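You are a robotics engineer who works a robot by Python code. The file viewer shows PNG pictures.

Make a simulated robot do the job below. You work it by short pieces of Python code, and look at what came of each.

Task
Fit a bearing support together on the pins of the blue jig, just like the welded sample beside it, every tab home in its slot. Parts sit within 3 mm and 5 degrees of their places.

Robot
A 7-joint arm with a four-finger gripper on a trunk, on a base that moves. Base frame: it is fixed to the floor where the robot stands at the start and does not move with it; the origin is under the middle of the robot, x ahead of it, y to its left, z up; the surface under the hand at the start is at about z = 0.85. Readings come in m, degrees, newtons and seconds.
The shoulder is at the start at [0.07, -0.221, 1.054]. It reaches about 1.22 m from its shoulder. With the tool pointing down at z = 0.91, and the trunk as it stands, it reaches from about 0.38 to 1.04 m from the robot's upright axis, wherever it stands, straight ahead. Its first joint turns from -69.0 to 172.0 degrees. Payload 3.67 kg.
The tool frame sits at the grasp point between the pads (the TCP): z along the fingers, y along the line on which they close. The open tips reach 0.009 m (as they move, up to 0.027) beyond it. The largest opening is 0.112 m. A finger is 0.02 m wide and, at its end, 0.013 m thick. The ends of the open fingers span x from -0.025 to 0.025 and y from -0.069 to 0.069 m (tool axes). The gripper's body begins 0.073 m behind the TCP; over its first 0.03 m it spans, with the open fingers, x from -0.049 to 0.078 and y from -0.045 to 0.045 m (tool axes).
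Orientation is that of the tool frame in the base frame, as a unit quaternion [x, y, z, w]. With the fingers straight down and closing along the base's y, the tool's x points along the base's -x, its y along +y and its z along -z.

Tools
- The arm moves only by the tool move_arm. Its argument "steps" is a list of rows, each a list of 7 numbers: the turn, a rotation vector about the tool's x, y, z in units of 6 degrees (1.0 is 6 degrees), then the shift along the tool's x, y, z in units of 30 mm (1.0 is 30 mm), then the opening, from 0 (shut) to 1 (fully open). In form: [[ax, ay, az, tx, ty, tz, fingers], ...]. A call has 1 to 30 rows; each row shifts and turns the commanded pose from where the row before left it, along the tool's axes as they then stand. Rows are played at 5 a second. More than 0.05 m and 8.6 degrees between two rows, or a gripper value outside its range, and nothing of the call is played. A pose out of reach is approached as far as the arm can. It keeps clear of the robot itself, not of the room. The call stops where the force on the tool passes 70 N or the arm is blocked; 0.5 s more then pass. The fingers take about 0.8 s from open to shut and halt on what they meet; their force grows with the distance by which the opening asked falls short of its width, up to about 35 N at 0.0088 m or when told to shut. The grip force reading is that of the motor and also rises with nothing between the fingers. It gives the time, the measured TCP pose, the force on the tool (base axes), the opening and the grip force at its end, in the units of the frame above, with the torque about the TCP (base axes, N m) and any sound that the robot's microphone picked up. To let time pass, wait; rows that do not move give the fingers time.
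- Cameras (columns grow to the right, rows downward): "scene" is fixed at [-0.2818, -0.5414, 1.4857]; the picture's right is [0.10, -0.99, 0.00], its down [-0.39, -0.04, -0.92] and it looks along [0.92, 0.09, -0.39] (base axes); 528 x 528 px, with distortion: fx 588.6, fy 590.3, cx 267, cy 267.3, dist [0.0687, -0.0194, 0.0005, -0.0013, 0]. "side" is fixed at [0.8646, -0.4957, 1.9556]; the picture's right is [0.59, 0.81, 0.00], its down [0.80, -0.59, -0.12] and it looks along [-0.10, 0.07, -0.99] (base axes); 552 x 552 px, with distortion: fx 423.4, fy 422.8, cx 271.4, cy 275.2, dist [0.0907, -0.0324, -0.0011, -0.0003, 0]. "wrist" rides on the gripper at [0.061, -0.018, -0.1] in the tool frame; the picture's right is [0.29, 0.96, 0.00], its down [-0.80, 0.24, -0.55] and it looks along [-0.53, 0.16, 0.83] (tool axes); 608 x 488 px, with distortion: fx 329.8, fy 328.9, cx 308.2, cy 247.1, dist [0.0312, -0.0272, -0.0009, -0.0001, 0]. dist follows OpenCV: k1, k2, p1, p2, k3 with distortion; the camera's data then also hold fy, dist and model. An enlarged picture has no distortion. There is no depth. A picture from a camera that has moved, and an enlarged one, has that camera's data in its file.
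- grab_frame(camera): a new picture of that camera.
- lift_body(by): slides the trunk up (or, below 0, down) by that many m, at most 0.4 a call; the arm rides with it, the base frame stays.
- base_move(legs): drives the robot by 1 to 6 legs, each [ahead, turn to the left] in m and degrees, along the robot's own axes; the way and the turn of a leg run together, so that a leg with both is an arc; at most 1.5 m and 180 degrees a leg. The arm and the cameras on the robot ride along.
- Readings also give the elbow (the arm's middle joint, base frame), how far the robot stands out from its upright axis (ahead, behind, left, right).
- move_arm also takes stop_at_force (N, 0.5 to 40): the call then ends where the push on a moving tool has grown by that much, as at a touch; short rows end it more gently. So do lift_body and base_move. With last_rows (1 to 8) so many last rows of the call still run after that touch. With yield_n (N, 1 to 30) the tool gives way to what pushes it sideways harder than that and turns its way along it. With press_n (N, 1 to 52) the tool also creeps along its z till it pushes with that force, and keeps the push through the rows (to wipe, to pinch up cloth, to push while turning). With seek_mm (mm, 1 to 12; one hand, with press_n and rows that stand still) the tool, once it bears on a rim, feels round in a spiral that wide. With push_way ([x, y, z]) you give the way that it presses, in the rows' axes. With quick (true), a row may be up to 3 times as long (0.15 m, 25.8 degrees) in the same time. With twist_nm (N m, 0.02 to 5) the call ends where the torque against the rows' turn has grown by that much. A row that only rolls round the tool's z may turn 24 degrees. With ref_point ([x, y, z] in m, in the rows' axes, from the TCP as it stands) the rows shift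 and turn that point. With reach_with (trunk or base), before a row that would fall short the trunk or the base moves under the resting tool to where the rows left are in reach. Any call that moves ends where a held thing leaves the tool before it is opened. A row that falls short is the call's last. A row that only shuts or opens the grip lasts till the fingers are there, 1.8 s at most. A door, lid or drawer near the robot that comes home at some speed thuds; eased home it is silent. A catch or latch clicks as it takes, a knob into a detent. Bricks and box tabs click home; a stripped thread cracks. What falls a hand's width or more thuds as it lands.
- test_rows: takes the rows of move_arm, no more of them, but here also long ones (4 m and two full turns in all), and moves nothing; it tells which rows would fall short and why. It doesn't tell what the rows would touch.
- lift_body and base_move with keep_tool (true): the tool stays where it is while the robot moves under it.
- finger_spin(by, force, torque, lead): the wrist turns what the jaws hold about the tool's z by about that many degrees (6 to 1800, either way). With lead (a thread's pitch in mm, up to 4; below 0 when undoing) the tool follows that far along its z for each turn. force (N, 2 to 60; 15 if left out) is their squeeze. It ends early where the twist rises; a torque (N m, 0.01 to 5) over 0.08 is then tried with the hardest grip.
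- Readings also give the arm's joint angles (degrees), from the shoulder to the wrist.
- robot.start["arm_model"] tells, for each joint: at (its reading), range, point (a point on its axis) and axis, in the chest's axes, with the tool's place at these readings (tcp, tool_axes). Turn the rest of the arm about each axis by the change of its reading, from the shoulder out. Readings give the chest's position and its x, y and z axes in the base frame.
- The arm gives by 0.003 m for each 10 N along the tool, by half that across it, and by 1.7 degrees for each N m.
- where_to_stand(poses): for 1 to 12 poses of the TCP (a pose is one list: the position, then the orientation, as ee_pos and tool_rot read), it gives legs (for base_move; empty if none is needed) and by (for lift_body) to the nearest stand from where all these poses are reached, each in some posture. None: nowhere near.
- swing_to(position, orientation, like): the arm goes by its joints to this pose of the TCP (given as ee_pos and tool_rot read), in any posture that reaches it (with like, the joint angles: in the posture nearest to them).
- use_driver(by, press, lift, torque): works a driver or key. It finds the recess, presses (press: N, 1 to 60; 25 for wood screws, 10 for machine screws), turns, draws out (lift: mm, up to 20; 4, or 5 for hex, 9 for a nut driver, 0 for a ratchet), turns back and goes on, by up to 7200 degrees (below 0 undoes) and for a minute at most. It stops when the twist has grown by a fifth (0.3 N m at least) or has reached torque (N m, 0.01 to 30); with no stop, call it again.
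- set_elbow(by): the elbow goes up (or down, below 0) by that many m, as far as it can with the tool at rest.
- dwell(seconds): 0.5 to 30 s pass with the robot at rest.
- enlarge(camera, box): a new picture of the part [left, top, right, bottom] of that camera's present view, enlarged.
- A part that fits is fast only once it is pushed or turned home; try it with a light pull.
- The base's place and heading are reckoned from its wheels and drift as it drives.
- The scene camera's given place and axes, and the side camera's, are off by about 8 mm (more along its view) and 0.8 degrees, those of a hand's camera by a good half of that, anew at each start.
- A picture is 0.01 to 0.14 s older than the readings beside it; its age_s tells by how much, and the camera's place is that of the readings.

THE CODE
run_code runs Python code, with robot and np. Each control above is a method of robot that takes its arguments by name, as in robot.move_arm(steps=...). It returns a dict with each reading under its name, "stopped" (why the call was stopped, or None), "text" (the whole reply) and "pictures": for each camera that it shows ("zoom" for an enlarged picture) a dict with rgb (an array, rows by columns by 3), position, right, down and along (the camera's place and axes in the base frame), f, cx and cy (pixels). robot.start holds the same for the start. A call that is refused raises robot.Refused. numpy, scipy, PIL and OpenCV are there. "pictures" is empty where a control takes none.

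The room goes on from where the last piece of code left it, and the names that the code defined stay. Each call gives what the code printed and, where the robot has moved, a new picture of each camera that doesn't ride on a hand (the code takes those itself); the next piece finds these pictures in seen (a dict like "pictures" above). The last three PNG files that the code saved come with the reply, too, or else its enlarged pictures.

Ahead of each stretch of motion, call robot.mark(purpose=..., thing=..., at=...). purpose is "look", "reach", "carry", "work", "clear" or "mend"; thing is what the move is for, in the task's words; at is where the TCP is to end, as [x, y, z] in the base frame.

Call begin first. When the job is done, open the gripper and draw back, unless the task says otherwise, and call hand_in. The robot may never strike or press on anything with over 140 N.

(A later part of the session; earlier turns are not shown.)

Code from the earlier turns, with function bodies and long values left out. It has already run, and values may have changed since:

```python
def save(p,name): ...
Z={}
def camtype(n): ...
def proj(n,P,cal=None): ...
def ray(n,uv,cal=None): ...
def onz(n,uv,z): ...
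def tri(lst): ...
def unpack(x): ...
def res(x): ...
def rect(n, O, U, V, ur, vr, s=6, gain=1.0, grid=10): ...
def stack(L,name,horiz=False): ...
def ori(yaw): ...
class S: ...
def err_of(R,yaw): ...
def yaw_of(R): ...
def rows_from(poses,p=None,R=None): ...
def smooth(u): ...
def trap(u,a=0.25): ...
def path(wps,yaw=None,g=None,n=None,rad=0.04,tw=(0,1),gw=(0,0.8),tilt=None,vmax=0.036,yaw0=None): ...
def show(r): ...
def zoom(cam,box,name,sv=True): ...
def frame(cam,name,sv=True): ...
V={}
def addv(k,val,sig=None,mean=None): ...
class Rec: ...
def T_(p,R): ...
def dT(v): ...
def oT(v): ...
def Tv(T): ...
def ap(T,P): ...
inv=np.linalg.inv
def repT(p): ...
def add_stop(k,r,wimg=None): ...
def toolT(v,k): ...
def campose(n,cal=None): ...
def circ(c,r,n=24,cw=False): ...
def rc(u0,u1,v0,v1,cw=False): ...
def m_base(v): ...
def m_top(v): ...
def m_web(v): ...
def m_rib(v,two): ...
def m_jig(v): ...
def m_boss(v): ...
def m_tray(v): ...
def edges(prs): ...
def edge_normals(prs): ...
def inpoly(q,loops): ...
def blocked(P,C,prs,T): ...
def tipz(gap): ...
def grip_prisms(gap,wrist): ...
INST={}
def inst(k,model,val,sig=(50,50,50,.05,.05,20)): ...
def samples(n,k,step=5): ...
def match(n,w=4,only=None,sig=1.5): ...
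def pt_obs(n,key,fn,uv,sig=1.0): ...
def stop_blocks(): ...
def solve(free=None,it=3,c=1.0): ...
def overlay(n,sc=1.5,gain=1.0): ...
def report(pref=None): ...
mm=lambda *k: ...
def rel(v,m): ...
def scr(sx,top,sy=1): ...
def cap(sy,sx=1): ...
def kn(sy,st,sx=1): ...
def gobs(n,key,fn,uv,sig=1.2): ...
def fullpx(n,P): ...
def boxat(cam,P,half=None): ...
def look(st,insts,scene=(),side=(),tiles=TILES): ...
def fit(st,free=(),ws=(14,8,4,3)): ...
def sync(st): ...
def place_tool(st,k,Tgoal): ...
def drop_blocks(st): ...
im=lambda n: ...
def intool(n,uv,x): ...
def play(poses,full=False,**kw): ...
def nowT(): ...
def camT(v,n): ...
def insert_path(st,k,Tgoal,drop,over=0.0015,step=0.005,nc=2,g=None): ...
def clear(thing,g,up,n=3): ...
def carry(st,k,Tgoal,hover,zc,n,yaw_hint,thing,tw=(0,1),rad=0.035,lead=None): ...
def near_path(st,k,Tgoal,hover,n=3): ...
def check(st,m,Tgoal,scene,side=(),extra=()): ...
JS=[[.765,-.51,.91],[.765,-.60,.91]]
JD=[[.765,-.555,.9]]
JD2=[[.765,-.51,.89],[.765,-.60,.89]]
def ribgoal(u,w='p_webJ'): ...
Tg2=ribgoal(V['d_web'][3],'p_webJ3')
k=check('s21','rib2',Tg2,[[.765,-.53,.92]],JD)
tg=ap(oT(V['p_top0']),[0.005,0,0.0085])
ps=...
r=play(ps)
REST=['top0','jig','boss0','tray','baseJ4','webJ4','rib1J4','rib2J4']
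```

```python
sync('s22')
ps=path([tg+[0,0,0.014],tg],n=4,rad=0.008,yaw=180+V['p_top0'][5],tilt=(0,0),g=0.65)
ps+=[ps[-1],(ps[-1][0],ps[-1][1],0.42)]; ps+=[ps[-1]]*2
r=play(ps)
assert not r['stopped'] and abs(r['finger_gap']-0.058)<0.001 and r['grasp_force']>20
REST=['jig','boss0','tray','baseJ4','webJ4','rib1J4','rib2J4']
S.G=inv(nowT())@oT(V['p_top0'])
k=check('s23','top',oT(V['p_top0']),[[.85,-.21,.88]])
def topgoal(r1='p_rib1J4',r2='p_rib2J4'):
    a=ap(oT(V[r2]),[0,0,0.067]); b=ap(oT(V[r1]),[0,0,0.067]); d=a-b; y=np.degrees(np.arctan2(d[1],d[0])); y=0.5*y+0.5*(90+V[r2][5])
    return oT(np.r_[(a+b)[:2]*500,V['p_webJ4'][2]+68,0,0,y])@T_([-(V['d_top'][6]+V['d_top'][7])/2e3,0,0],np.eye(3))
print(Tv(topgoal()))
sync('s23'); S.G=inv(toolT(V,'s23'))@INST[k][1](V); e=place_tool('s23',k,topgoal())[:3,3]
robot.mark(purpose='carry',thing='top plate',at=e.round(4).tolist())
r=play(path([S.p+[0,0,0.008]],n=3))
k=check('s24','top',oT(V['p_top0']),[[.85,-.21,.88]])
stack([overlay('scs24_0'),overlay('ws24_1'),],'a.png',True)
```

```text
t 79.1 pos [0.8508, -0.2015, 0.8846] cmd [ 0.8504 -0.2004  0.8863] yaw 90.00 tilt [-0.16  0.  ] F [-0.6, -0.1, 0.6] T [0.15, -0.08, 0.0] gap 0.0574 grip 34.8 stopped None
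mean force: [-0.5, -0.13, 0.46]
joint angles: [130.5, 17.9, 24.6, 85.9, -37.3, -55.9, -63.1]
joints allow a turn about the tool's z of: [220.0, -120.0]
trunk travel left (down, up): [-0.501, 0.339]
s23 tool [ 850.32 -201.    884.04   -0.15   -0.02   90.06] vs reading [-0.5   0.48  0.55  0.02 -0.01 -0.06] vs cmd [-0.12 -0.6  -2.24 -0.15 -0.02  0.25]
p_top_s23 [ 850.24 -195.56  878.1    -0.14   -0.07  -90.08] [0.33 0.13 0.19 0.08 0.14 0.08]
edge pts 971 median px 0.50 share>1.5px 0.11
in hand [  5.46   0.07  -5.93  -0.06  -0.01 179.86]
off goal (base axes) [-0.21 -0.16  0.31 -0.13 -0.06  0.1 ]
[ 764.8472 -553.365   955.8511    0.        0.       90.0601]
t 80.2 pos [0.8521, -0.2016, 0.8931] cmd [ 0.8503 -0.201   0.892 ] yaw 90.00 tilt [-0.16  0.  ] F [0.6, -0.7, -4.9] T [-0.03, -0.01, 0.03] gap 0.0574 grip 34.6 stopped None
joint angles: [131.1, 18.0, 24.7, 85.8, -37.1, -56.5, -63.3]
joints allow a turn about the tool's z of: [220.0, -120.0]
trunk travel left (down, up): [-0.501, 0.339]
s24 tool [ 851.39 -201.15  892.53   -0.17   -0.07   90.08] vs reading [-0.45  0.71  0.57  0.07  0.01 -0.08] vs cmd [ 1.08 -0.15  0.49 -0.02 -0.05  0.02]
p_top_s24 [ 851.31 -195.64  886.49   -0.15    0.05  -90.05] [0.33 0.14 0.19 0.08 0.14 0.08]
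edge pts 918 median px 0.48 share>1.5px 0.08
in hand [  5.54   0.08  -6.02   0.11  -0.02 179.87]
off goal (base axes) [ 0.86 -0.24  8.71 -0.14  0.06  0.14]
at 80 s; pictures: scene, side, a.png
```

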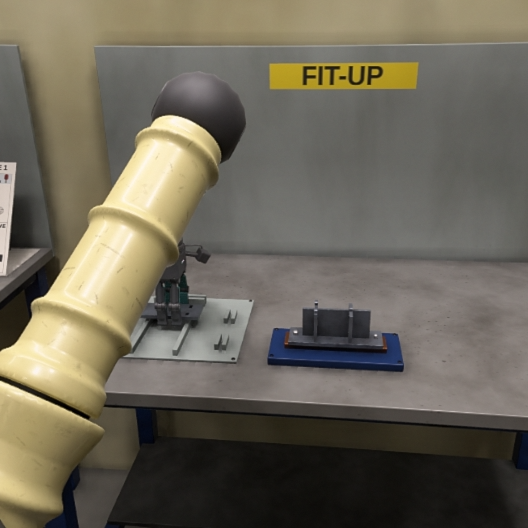

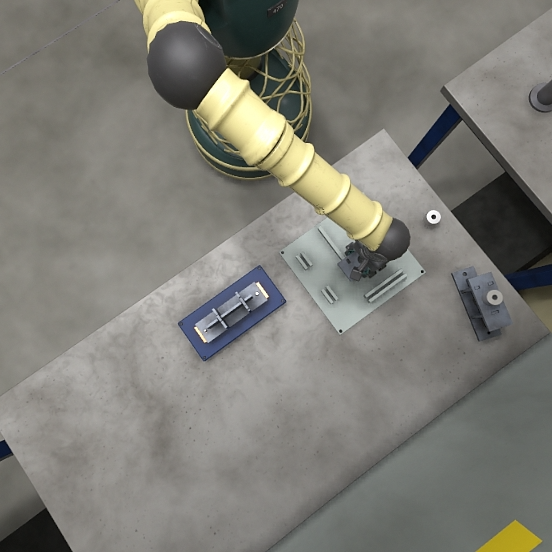

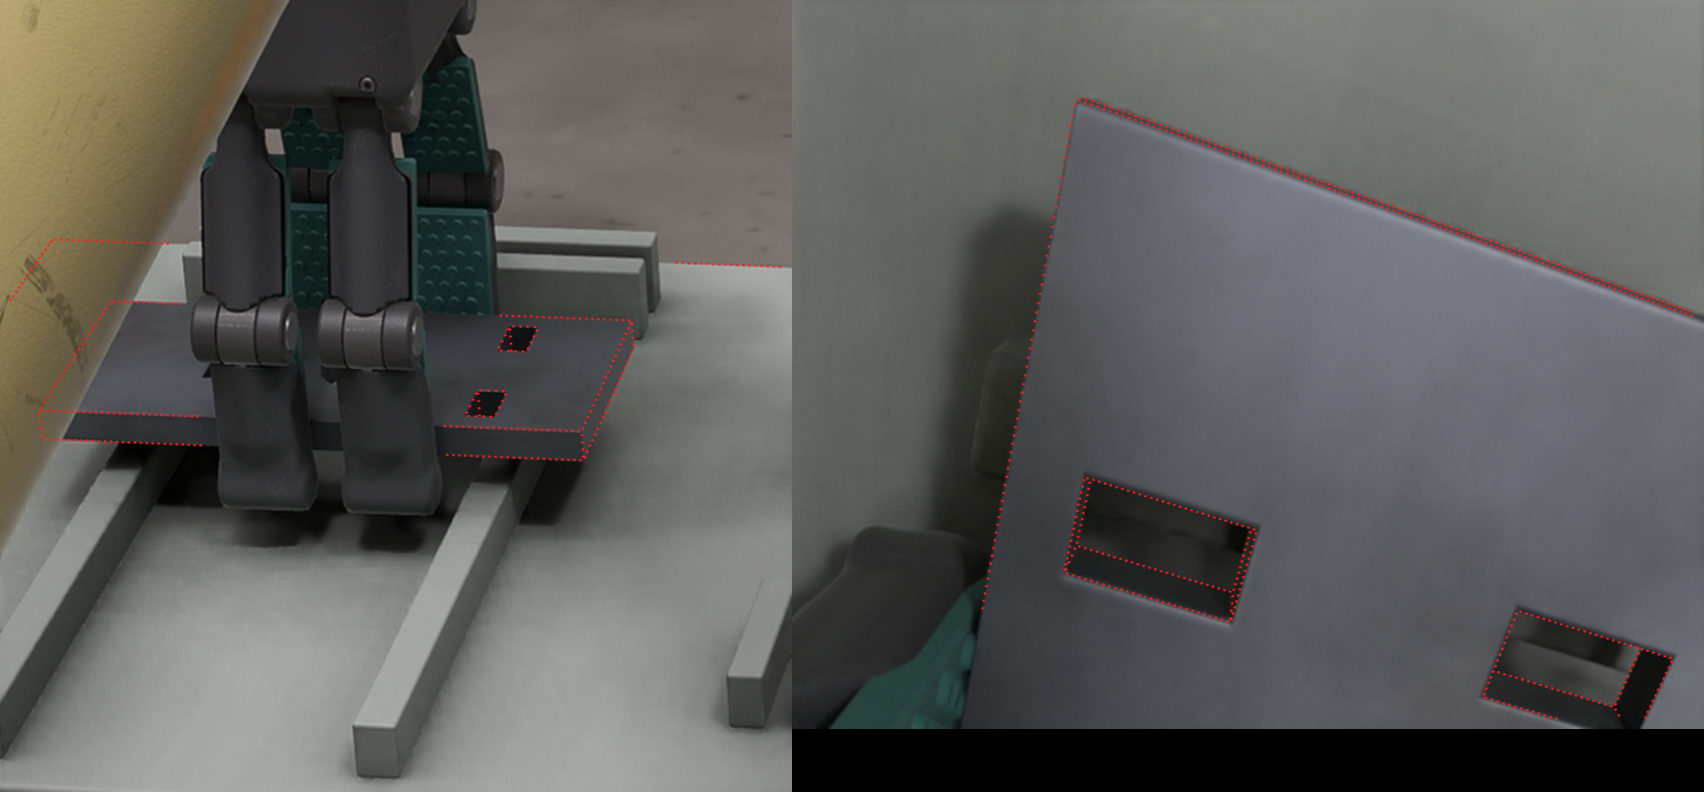

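```python
ps=carry('s24',k,topgoal(),0.014,1.02,30,-90,'top plate',tw=(0.05,0.9),rad=0.05,lead=[-0.012,-0.05,0])
for q,Q,g in ps[:8]+ps[-10:]: print(q.round(3),round(yaw_of(Q),1))
assert all(abs(yaw_of(Q)+90)<3 for q,Q,g in ps[15:] if q[2]<0.992)
r=play(ps)
assert not r['stopped']
JS2=[[.765,-.515,.94],[.765,-.59,.94]]; JD=[[.765,-.555,.93]]
k=check('s25','top',topgoal(),JS2,JD)
stack([overlay('scs25_0'),overlay('scs25_1')],'a.png',True); stack([overlay('ws25_1'),overlay('sds25_0')],'b.png',True); save(Z['ws25'],'w.png')
```

```text
goal [ 764.76 -547.83  961.88    0.02    0.11  -89.81]
max turn 8.299645581240446 max step 20.641208385558443
[ 0.851 -0.202  0.894] 90.1
[ 0.851 -0.203  0.898] 89.8
[ 0.85  -0.206  0.904] 87.6
[ 0.849 -0.209  0.913] 83.3
[ 0.848 -0.214  0.924] 76.8
[ 0.847 -0.219  0.938] 68.6
[ 0.846 -0.226  0.955] 60.3
[ 0.844 -0.233  0.974] 52.0
[ 0.783 -0.474  1.02 ] -55.9
[ 0.778 -0.494  1.02 ] -64.2
[ 0.773 -0.514  1.019] -72.5
[ 0.769 -0.531  1.016] -80.0
[ 0.766 -0.544  1.009] -85.5
[ 0.765 -0.548  0.998] -88.7
[ 0.765 -0.548  0.988] -89.8
[ 0.765 -0.548  0.981] -89.8
[ 0.765 -0.548  0.977] -89.8
[ 0.765 -0.548  0.976] -89.8
t 86.6 pos [0.7632, -0.5503, 0.9756] cmd [ 0.7648 -0.5478  0.9759] yaw -89.68 tilt [ 0.08 -0.08] F [0.3, 0.2, -4.5] T [0.04, 0.01, 0.01] gap 0.0574 grip 34.7 stopped None
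joint angles: [142.9, 11.3, -25.0, 86.2, 8.0, -56.0, 58.7]
joints allow a turn about the tool's z of: [140.0, -280.0]
trunk travel left (down, up): [-0.501, 0.339]
s25 tool [ 763.81 -549.78  975.78    0.14   -0.07  -89.7 ] vs reading [ 0.52  0.62 -0.18  0.01  0.06  0.03] vs cmd [-0.95 -1.95 -0.09  0.13 -0.18  0.11]
p_top_s25 [ 763.91 -555.24  969.77    0.16   -0.18   90.22] [0.06 0.04 0.06 0.06 0.1  0.05]
edge pts 2689 median px 0.50 share>1.5px 0.06
in hand [  5.48   0.06  -6.     0.11   0.01 179.93]
off goal (base axes) [-0.94 -1.88 13.92  0.16 -0.18  0.16]
at 87 s; pictures: scene, side, a.png, b.png, w.png
```

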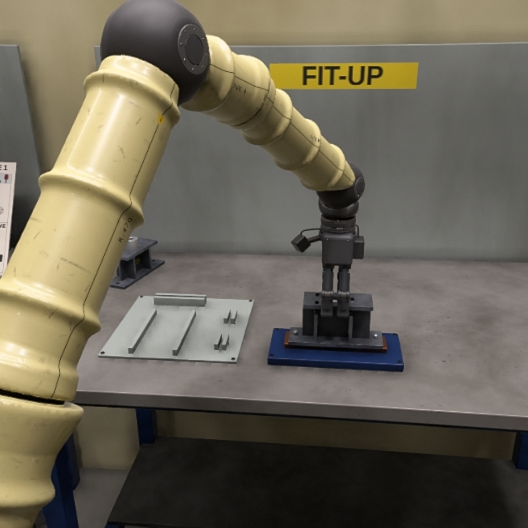

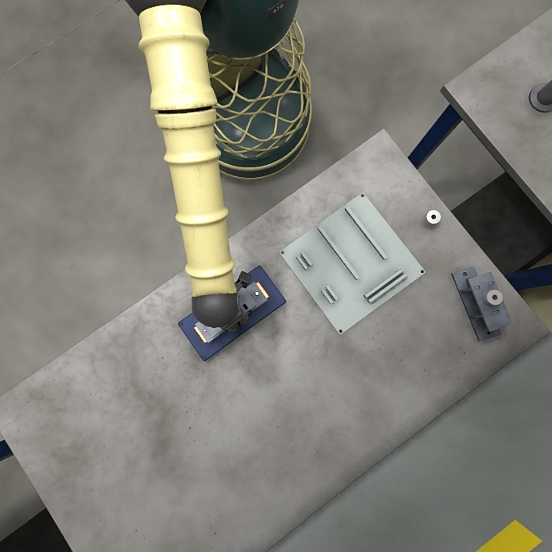

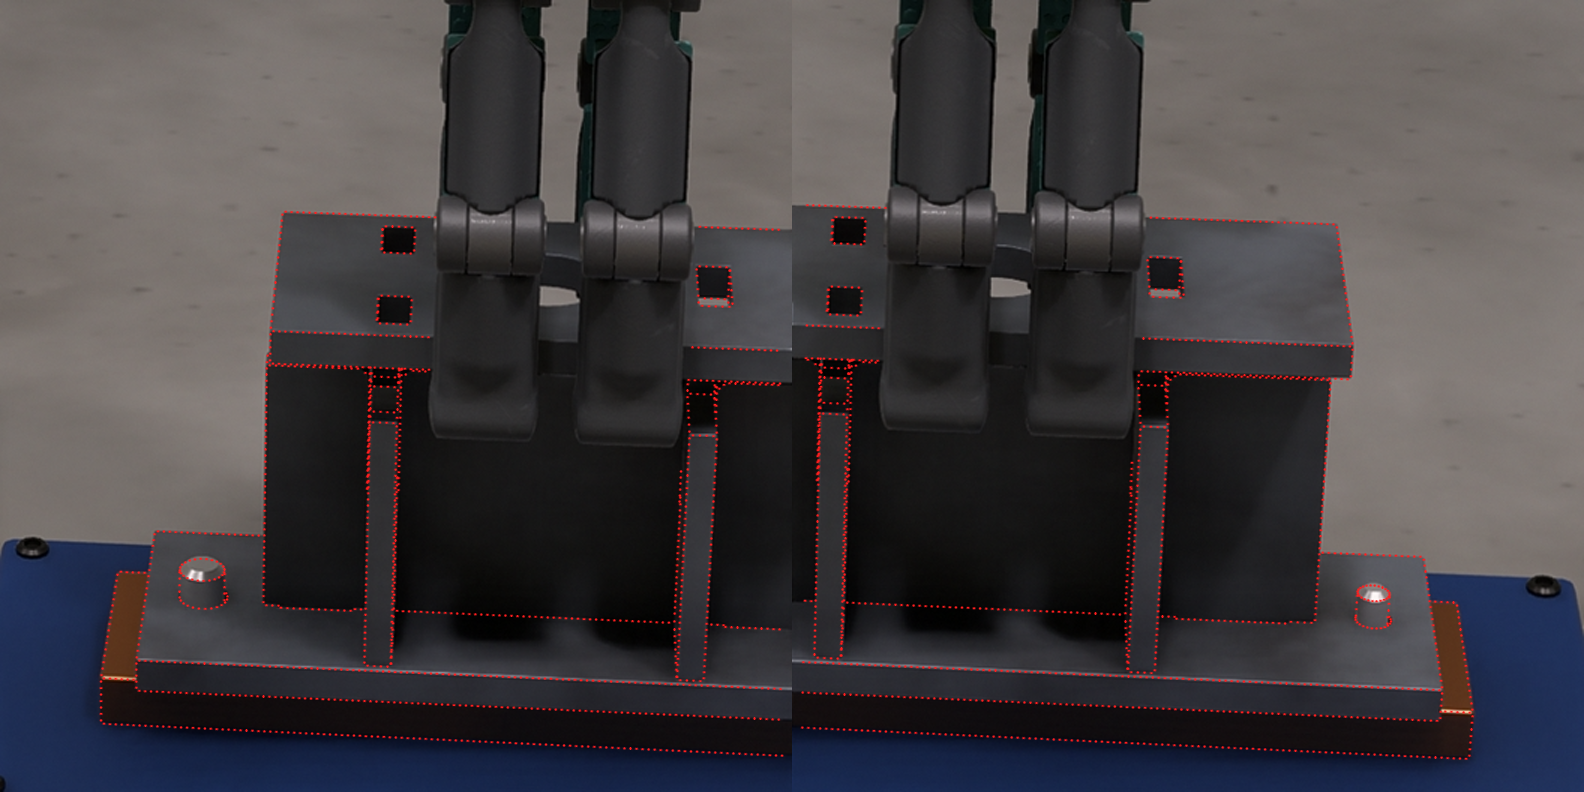

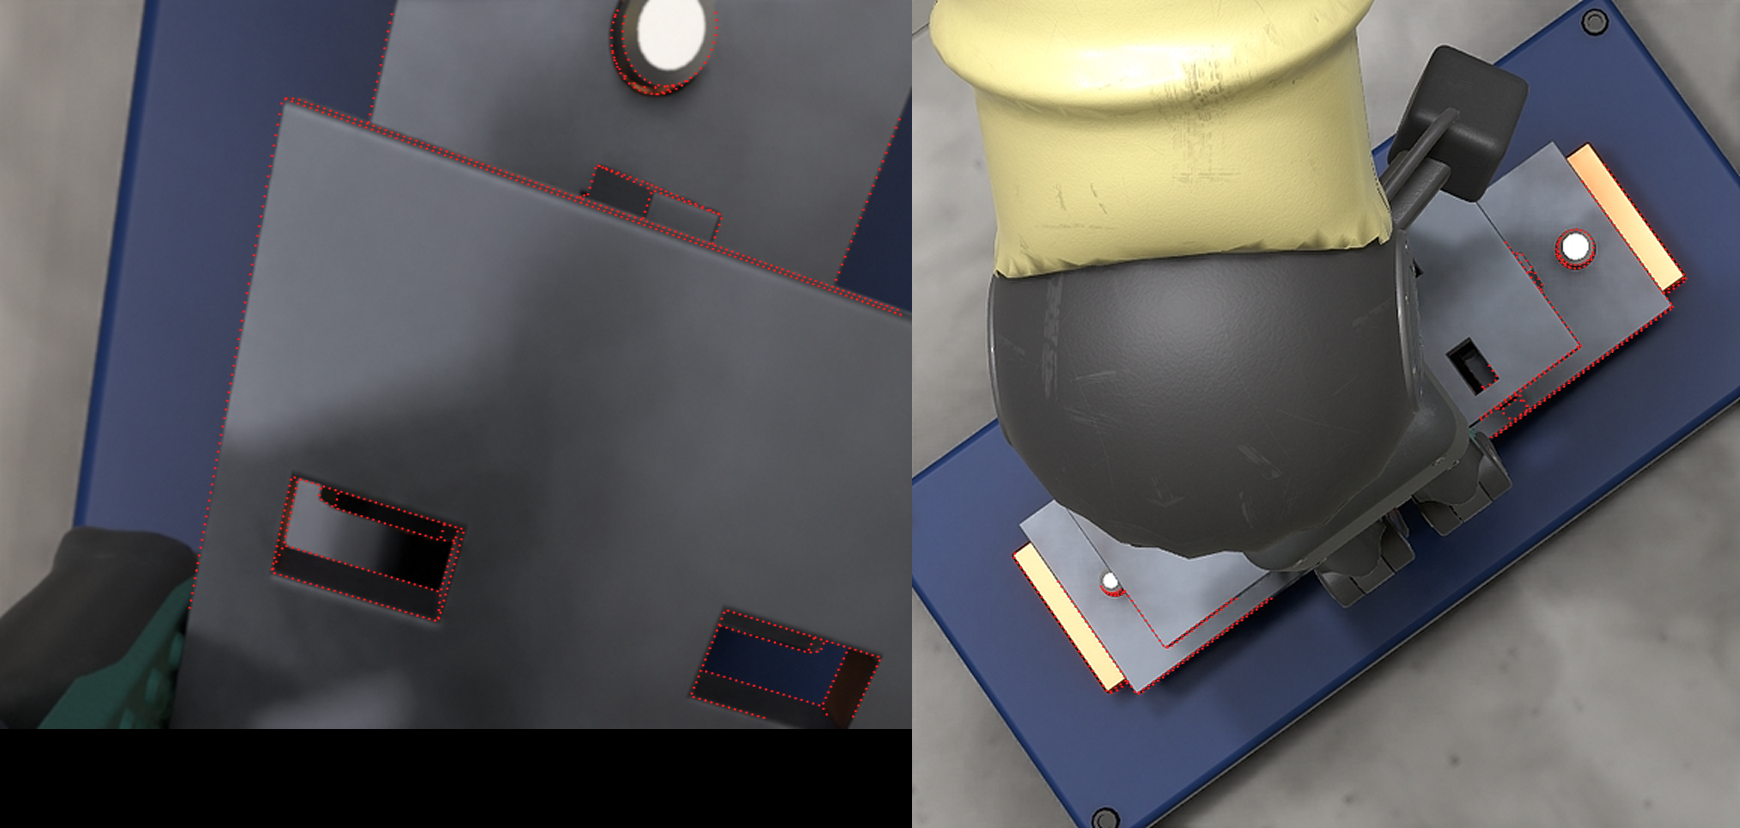

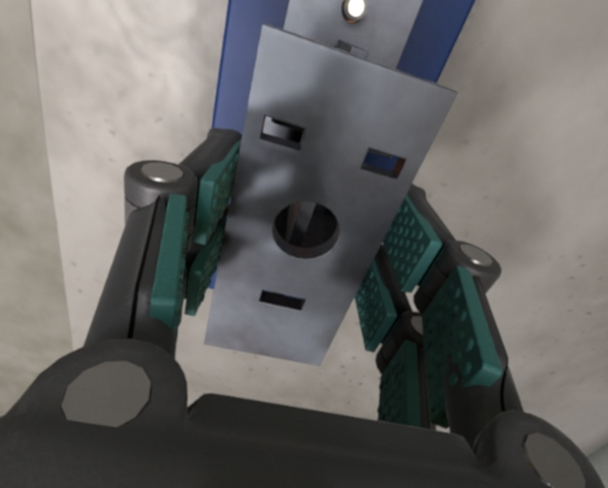

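```python
r=play(near_path('s25',k,topgoal(),0.0076+0.002),stop_at_force=6)
k=check('s26','top',topgoal(),JS2,JD)
stack([overlay('scs26_0'),overlay('ws26_1')],'a.png',True)
```

```text
t 87.6 pos [0.764, -0.5462, 0.9712] cmd [ 0.7648 -0.5479  0.9714] yaw -89.68 tilt [ 0.08 -0.08] F [0.0, -0.3, -4.5] T [0.0, 0.01, 0.03] gap 0.0574 grip 34.2 stopped None
joint angles: [142.7, 11.2, -24.8, 86.4, 8.1, -55.6, 58.8]
joints allow a turn about the tool's z of: [140.0, -280.0]
trunk travel left (down, up): [-0.501, 0.339]
s26 tool [ 764.48 -547.76  971.46    0.12   -0.06  -89.71] vs reading [-1.56  0.47 -0.27  0.02  0.04  0.03] vs cmd [-0.3   0.13  0.02  0.13 -0.17  0.16]
p_top_s26 [ 764.61 -553.28  965.35    0.04    0.01   90.14] [0.05 0.03 0.06 0.06 0.1  0.05]
edge pts 2765 median px 0.49 share>1.5px 0.05
in hand [  5.54   0.1   -6.1   -0.07  -0.08 179.85]
off goal (base axes) [-0.23  0.09  9.5   0.04  0.01  0.08]
at 88 s; pictures: scene, side, a.png
```

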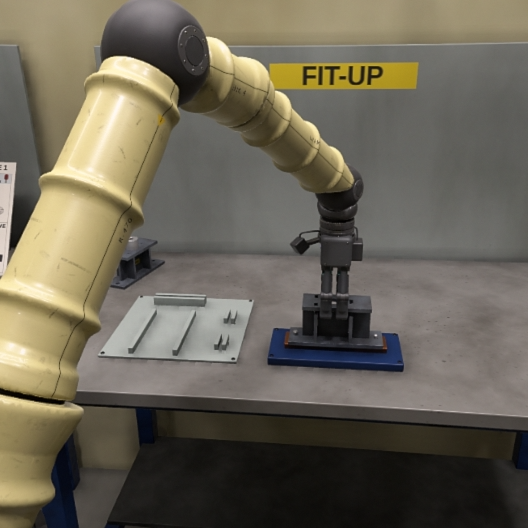

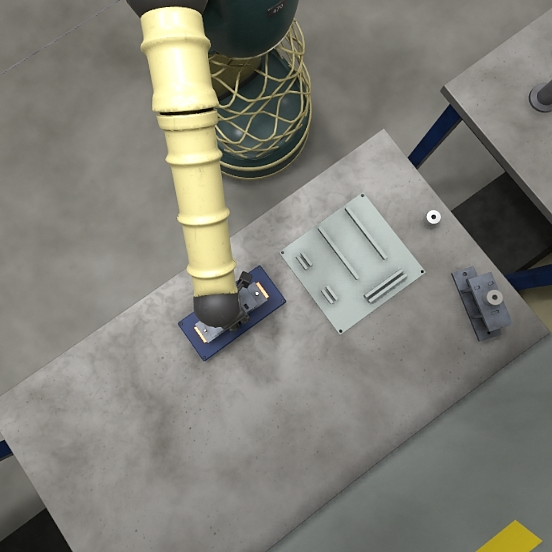

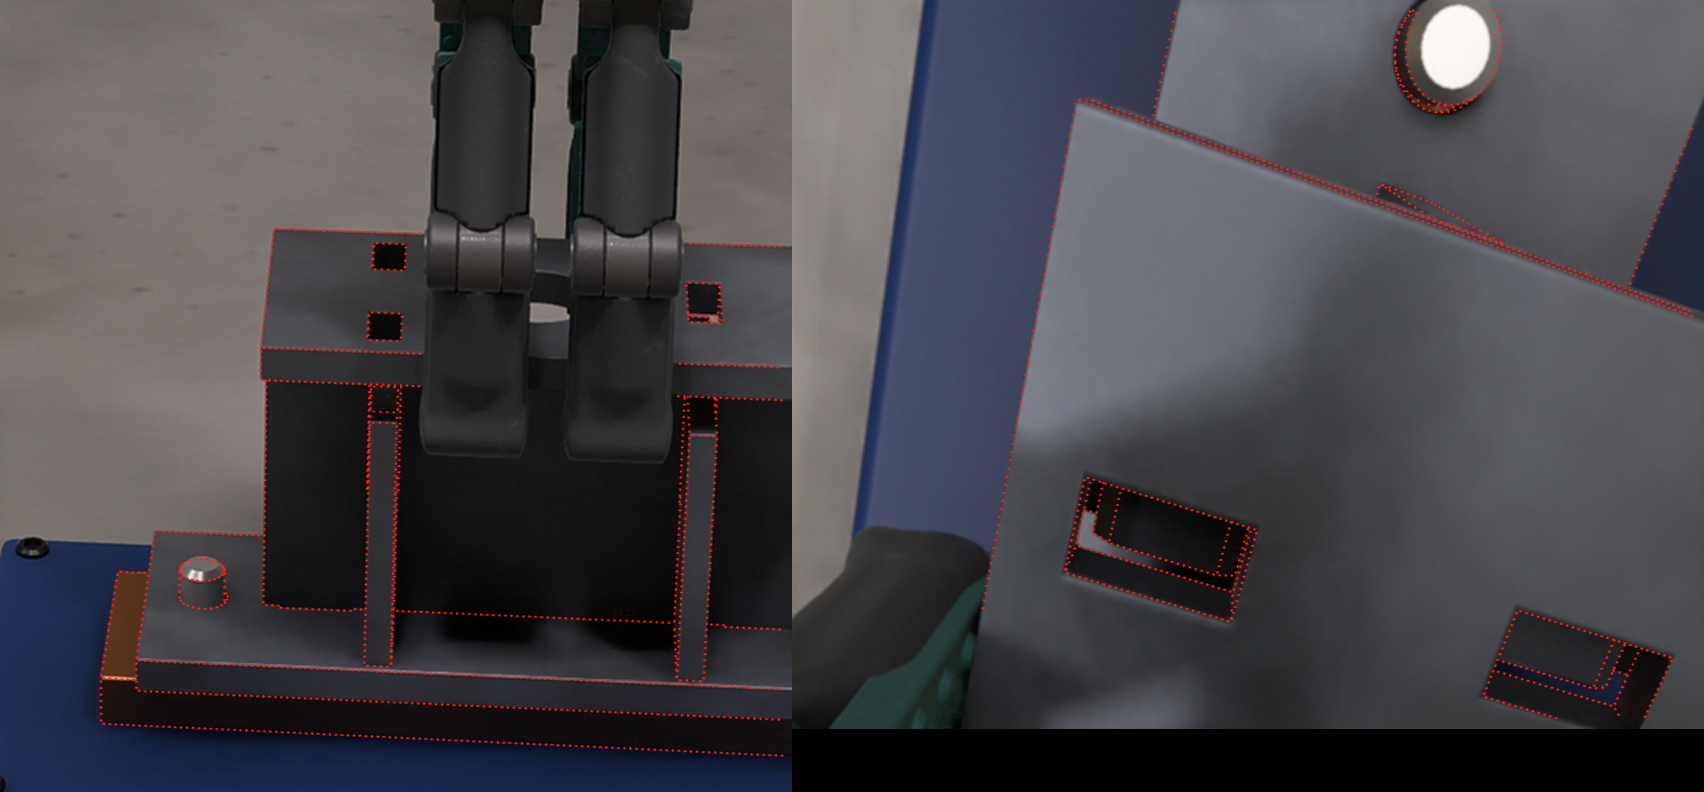

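```python
sync('s26'); S.G=inv(toolT(V,'s26'))@INST[k][1](V)
ps=[(S.p-[0,0,d],S.R,S.g) for d in (0.0015,0.004,0.007,0.010,0.0125)]
r=play(ps,stop_at_force=9)
k=check('s27','top',topgoal(),JS2,JD)
stack([overlay('scs27_0'),overlay('ws27_1')],'a.png',True); save(Z['ws27'],'w.png')
```

```text
t 88.9 pos [0.7639, -0.5469, 0.9618] cmd [ 0.7645 -0.5478  0.959 ] yaw -89.68 tilt [ 0.24 -0.24] F [2.7, -0.5, 1.2] T [0.1, -0.03, -0.04] gap 0.0574 grip 35.2 stopped None
joint angles: [142.2, 11.4, -24.6, 86.8, 8.3, -54.6, 58.7]
joints allow a turn about the tool's z of: [140.0, -280.0]
trunk travel left (down, up): [-0.501, 0.339]
s27 tool [ 764.57 -547.78  961.74    0.49   -0.02  -89.74] vs reading [-0.89  0.67  0.06  0.22  0.25  0.06] vs cmd [ 0.09 -0.02  2.78  0.37  0.04 -0.03]
p_top_s27 [ 764.7  -553.25  955.66    0.37    0.04   90.13] [0.04 0.03 0.06 0.06 0.12 0.05]
edge pts 2731 median px 0.50 share>1.5px 0.07
in hand [  5.52   0.1   -6.04  -0.06  -0.13 179.86]
off goal (base axes) [-0.15  0.12 -0.2   0.37  0.04  0.07]
at 89 s; pictures: scene, side, a.png, w.png
```

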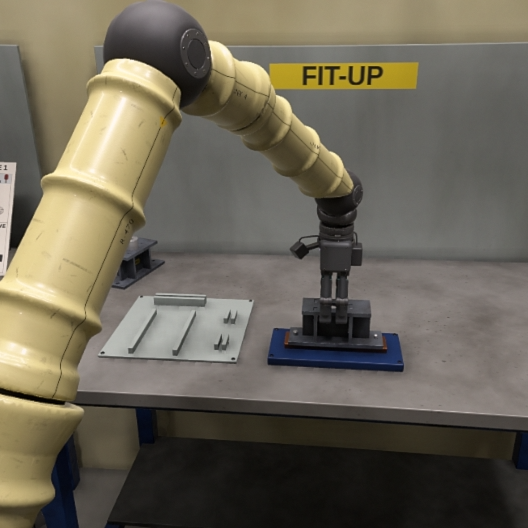

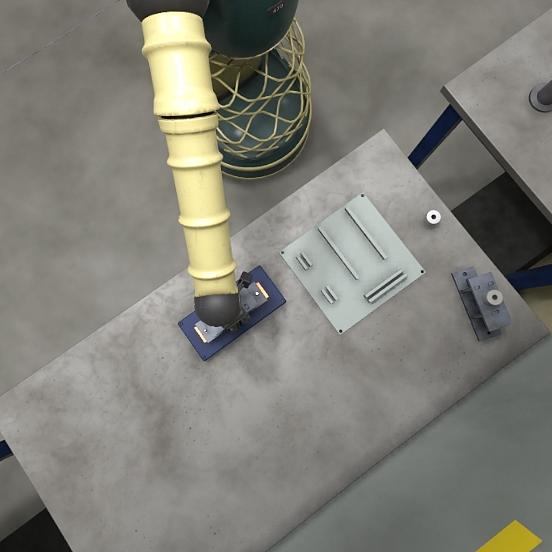

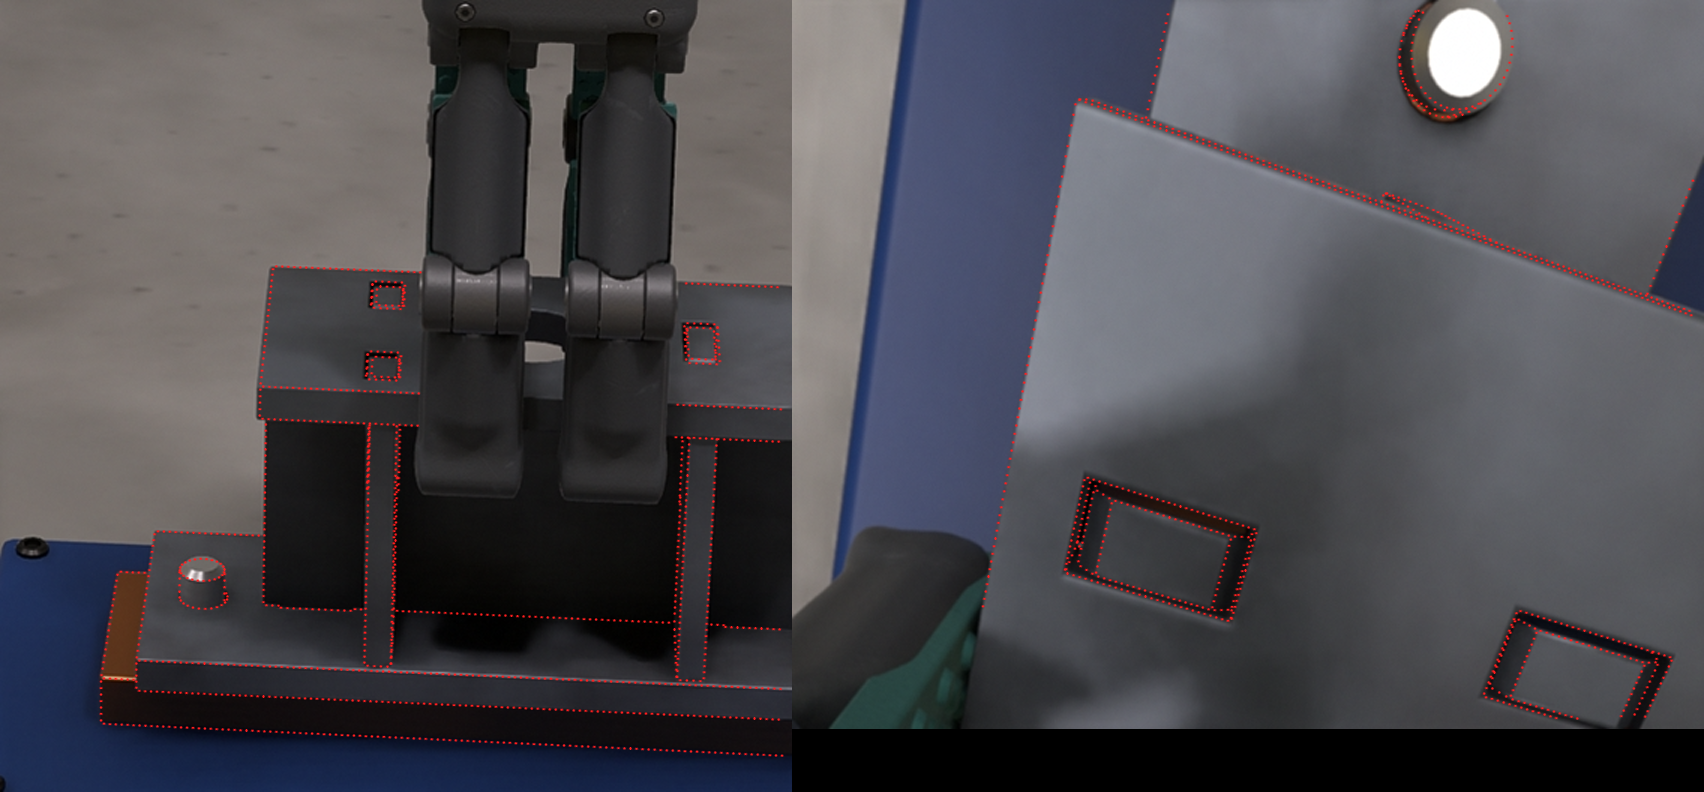

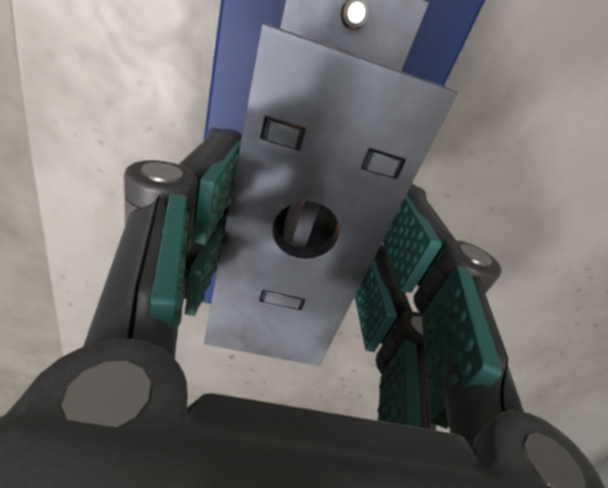

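```python
sync('s27')
r=clear('top plate',0.66,0.035)
assert not r['stopped']
tg=np.array([*V['p_boss0'][:2]/1e3,0.8895])
ps=path([S.p+[0.008,0.04,0.012],[tg[0],tg[1],0.985],tg+[0,0,0.033]],yaw=-75,tilt=(0,0),g=0.52,gw=(0.2,0.7),rad=0.055,vmax=0.042)
t=robot.test_rows(steps=rows_from(ps))['text']; print(t); assert 'every row' in t
robot.mark(purpose='reach',thing='bearing boss',at=tg.round(4).tolist())
r=play(ps)
for m in ['base','web','rib1','rib2']: inst(m+'J5',m,V['p_'+m+'J4'],(.5,.5,.3,.3,.3,.4))
inst('topJ5','top',V['p_top_s27'],(1,1,1,1,1,1))
ASM=[m+'J5' for m in ['base','web','rib1','rib2','top']]
REST=['jig','boss0','tray']+ASM
look('s28',REST,scene=JS2+[[.87,.011,.88]],side=[[.765,-.52,.93],[.765,-.59,.93]])
fit('s28',['p_'+a for a in ASM])
save(Z['ws28'],'w.png'); stack([overlay('scs28_0'),overlay('sds28_0')],'a.png',True); stack([overlay('scs28_2'),overlay('ws28_4')],'b.png',True)
```

```text
t 90.8 pos [0.7666, -0.5449, 0.9955] cmd [ 0.7646 -0.5478  0.9967] yaw -90.33 tilt [0.24 0.4 ] F [0.0, -0.2, -1.1] T [0.01, -0.04, 0.01] gap 0.0748 grip 0.0 stopped None
joint angles: [143.6, 10.5, -25.4, 85.3, 8.2, -58.3, 59.4]
joints allow a turn about the tool's z of: [140.0, -280.0]
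trunk travel left (down, up): [-0.501, 0.339]
every row is in reach
t 95.2 pos [0.8725, 0.0121, 0.9156] cmd [0.87   0.0113 0.9225] yaw -75.20 tilt [-0.61  0.33] F [0.2, -0.3, 0.2] T [0.0, 0.0, 0.06] gap 0.0583 grip 0.1 stopped None
joint angles: [132.5, -12.2, 11.1, 74.5, -0.9, -57.2, 92.1]
joints allow a turn about the tool's z of: [30.0, -300.0]
trunk travel left (down, up): [-0.501, 0.339]
s28 tool [871.67  12.51 914.64  -0.68   0.29 -75.16] vs reading [ 0.62 -0.69  0.96 -0.02 -0.08 -0.04] vs cmd [ 1.68  1.21 -7.86 -0.68  0.29 -0.16]
p_baseJ5 [ 764.35 -553.12  887.74    0.04   -0.09   90.  ] [0.12 0.08 0.09 0.08 0.16 0.08]
p_webJ5 [ 764.57 -553.39  888.03    0.01    0.02   89.95] [0.14 0.13 0.11 0.18 0.16 0.3 ]
p_rib1J5 [ 764.78 -580.98  887.96    0.12    0.03    0.32] [0.25 0.11 0.18 0.16 0.22 0.21]
p_rib2J5 [ 764.8  -513.56  888.     -0.55   -0.16    0.15] [0.28 0.12 0.15 0.14 0.22 0.14]
p_topJ5 [ 764.45 -552.65  955.86    0.07   -0.02   90.21] [0.09 0.05 0.07 0.12 0.15 0.12]
edge pts 2804 median px 0.32 share>1.5px 0.03
at 95 s; pictures: scene, side, w.png, a.png, b.png
```

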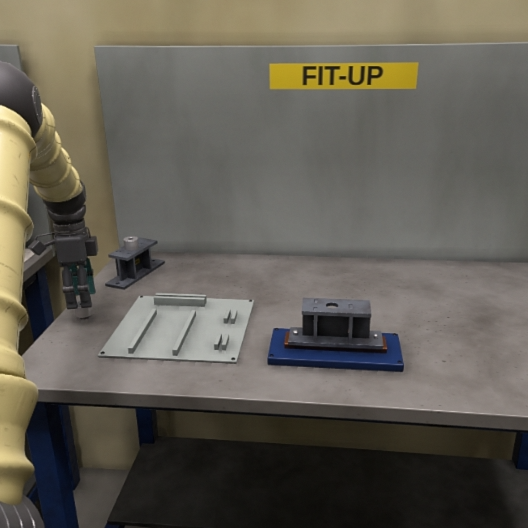

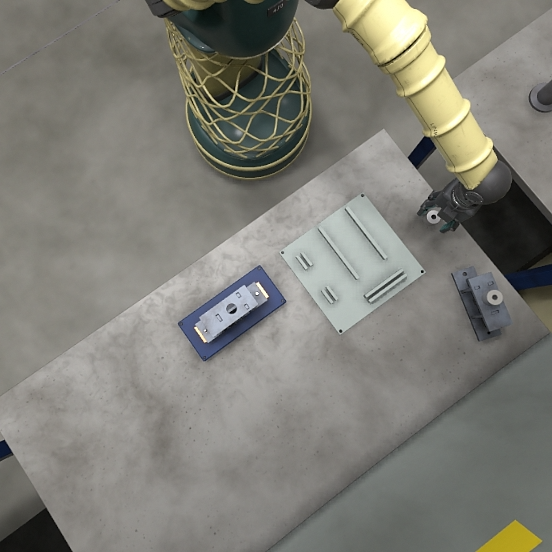

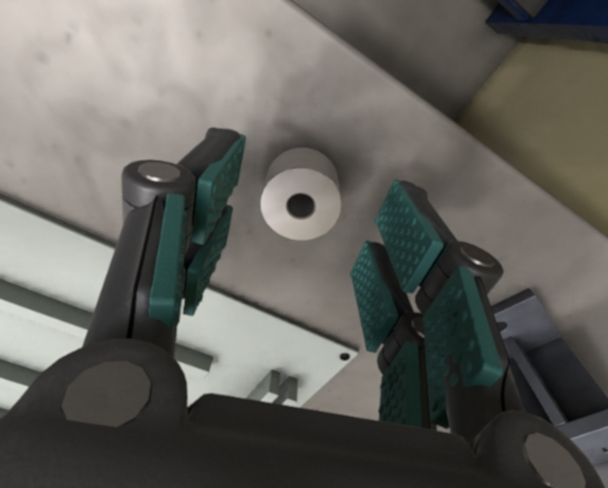

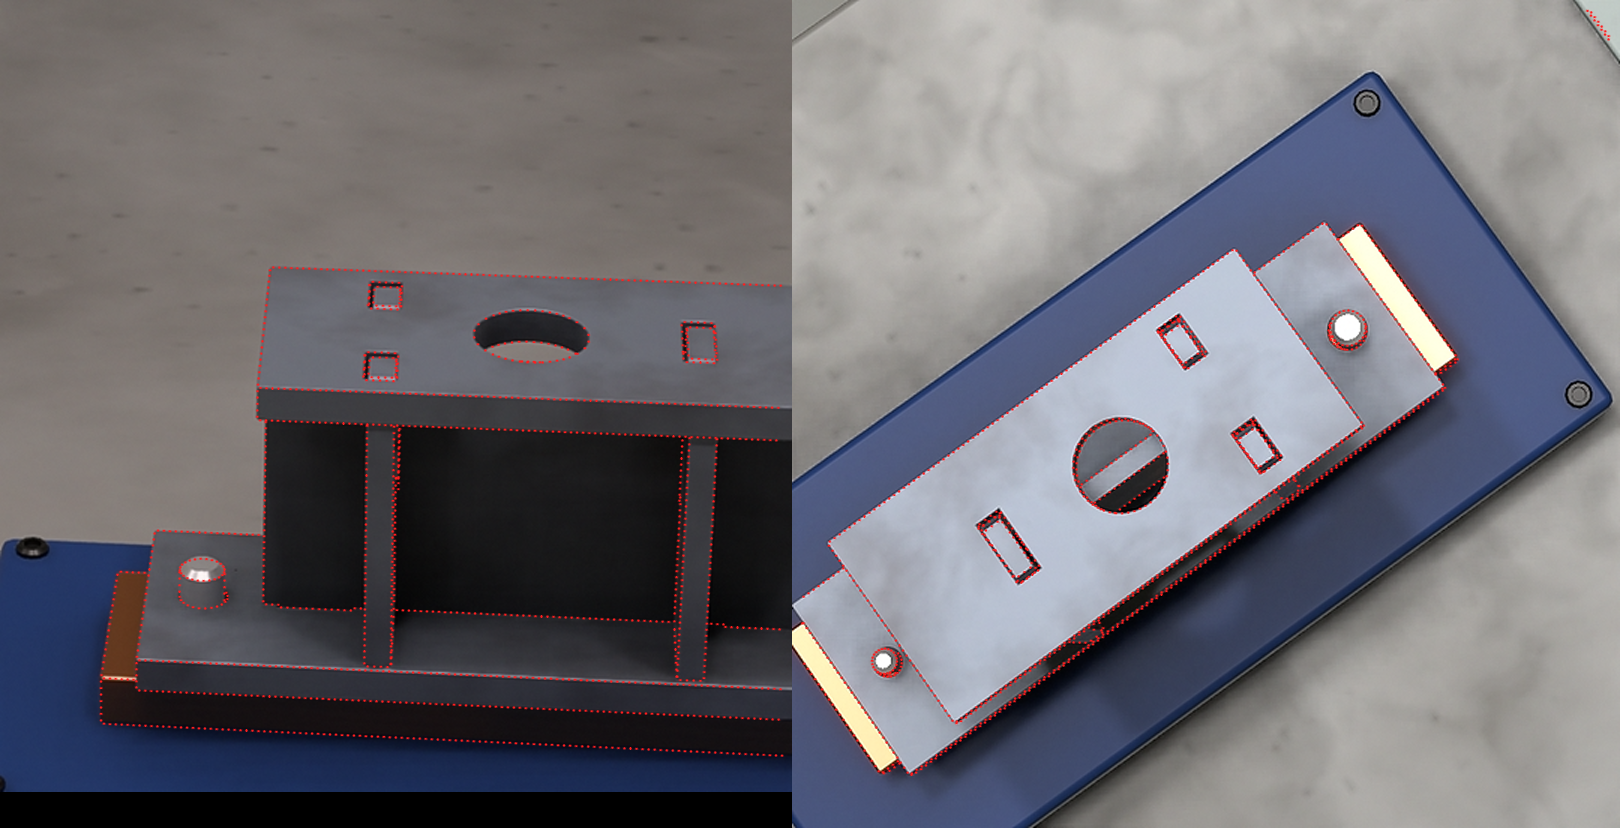

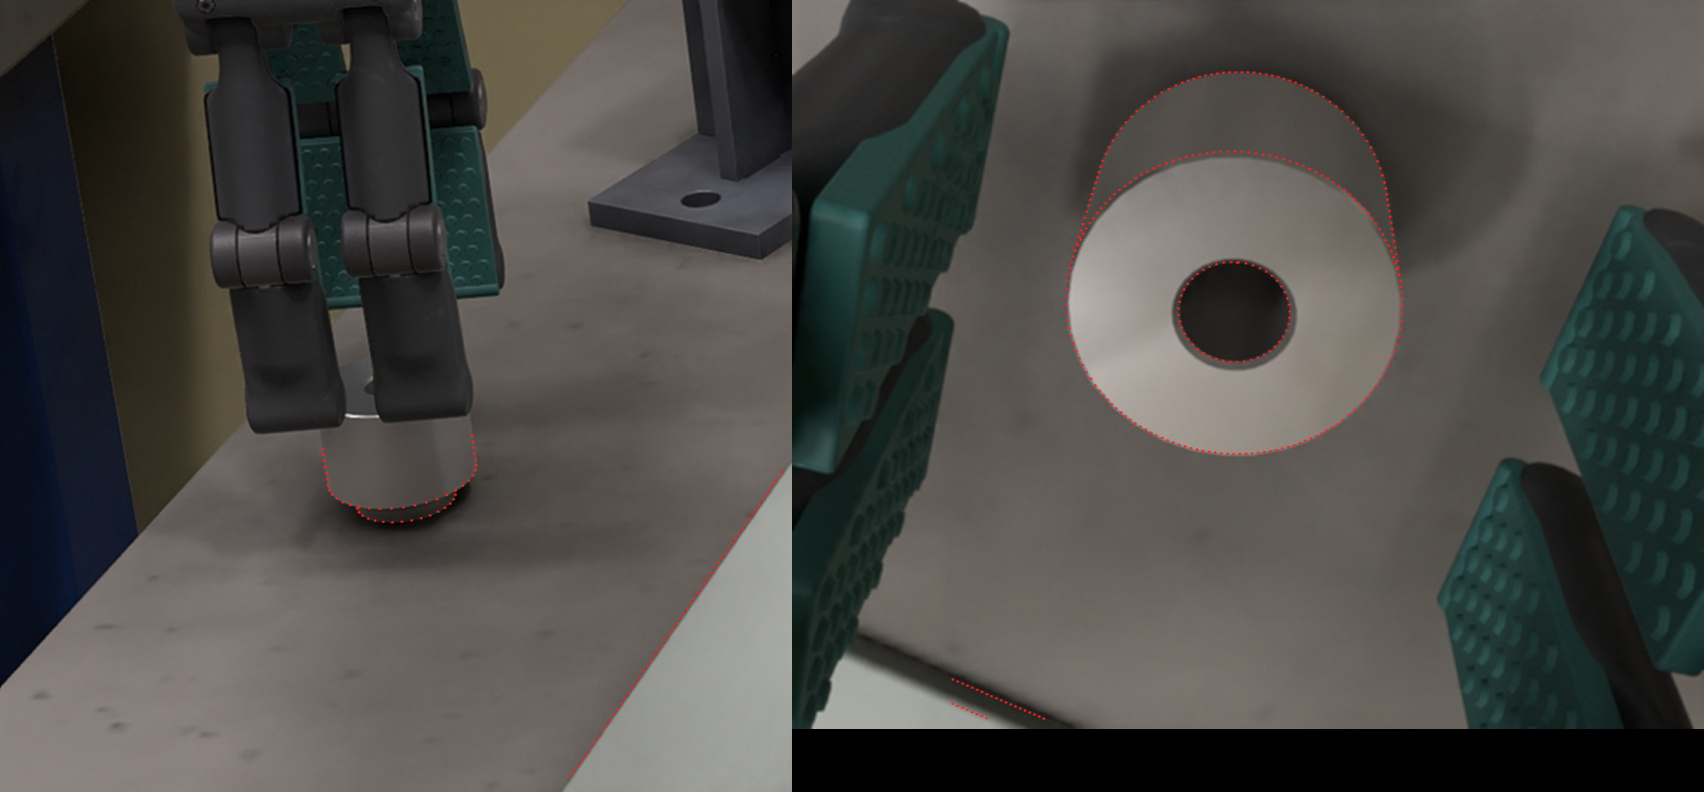

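```python
sync('s28')
ps=path([tg+[0,0,0.012],tg],n=4,rad=0.008,yaw=-75,tilt=(0,0),g=0.46)
ps+=[ps[-1],(ps[-1][0],ps[-1][1],0.22)]; ps+=[ps[-1]]*2
r=play(ps)
REST=['jig','tray']+ASM
S.G=inv(nowT())@oT(V['p_boss0'])
k=check('s29','boss',oT(V['p_boss0']),[[.87,.011,.88]],[[.87,.011,.88]])
stack([overlay('scs29_0'),overlay('ws29_4')],'a.png',True); save(Z['ws29'],'w.png')
```

```text
t 97.2 pos [0.8713, 0.009, 0.8909] cmd [0.87   0.0113 0.8895] yaw -75.05 tilt [ 0.41 -0.03] F [-0.7, 0.3, -0.8] T [0.0, 0.05, 0.0] gap 0.0331 grip 28.8 stopped None
mean force: [-0.33, -0.01, 0.16]
joint angles: [131.2, -11.8, 11.1, 75.6, -0.5, -54.4, 91.5]
joints allow a turn about the tool's z of: [30.0, -300.0]
trunk travel left (down, up): [-0.501, 0.339]
s29 tool [870.97   9.42 890.6    0.38  -0.04 -75.04] vs reading [ 0.49 -0.21  0.31 -0.01 -0.03 -0.01] vs cmd [ 0.98 -1.88  1.1   0.38 -0.04 -0.04]
p_boss_s29 [870.88  10.05 857.74  -0.11  -0.11   0.  ] [0.24 0.22 0.26 0.15 0.19 0.01]
edge pts 232 median px 0.25 share>1.5px 0.05
in hand [ -0.42  -0.   -32.86  -0.06  -0.49  75.04]
off goal (base axes) [ 0.9  -1.25  0.44 -0.11 -0.1  -0.  ]
at 97 s; pictures: scene, side, a.png, w.png
```

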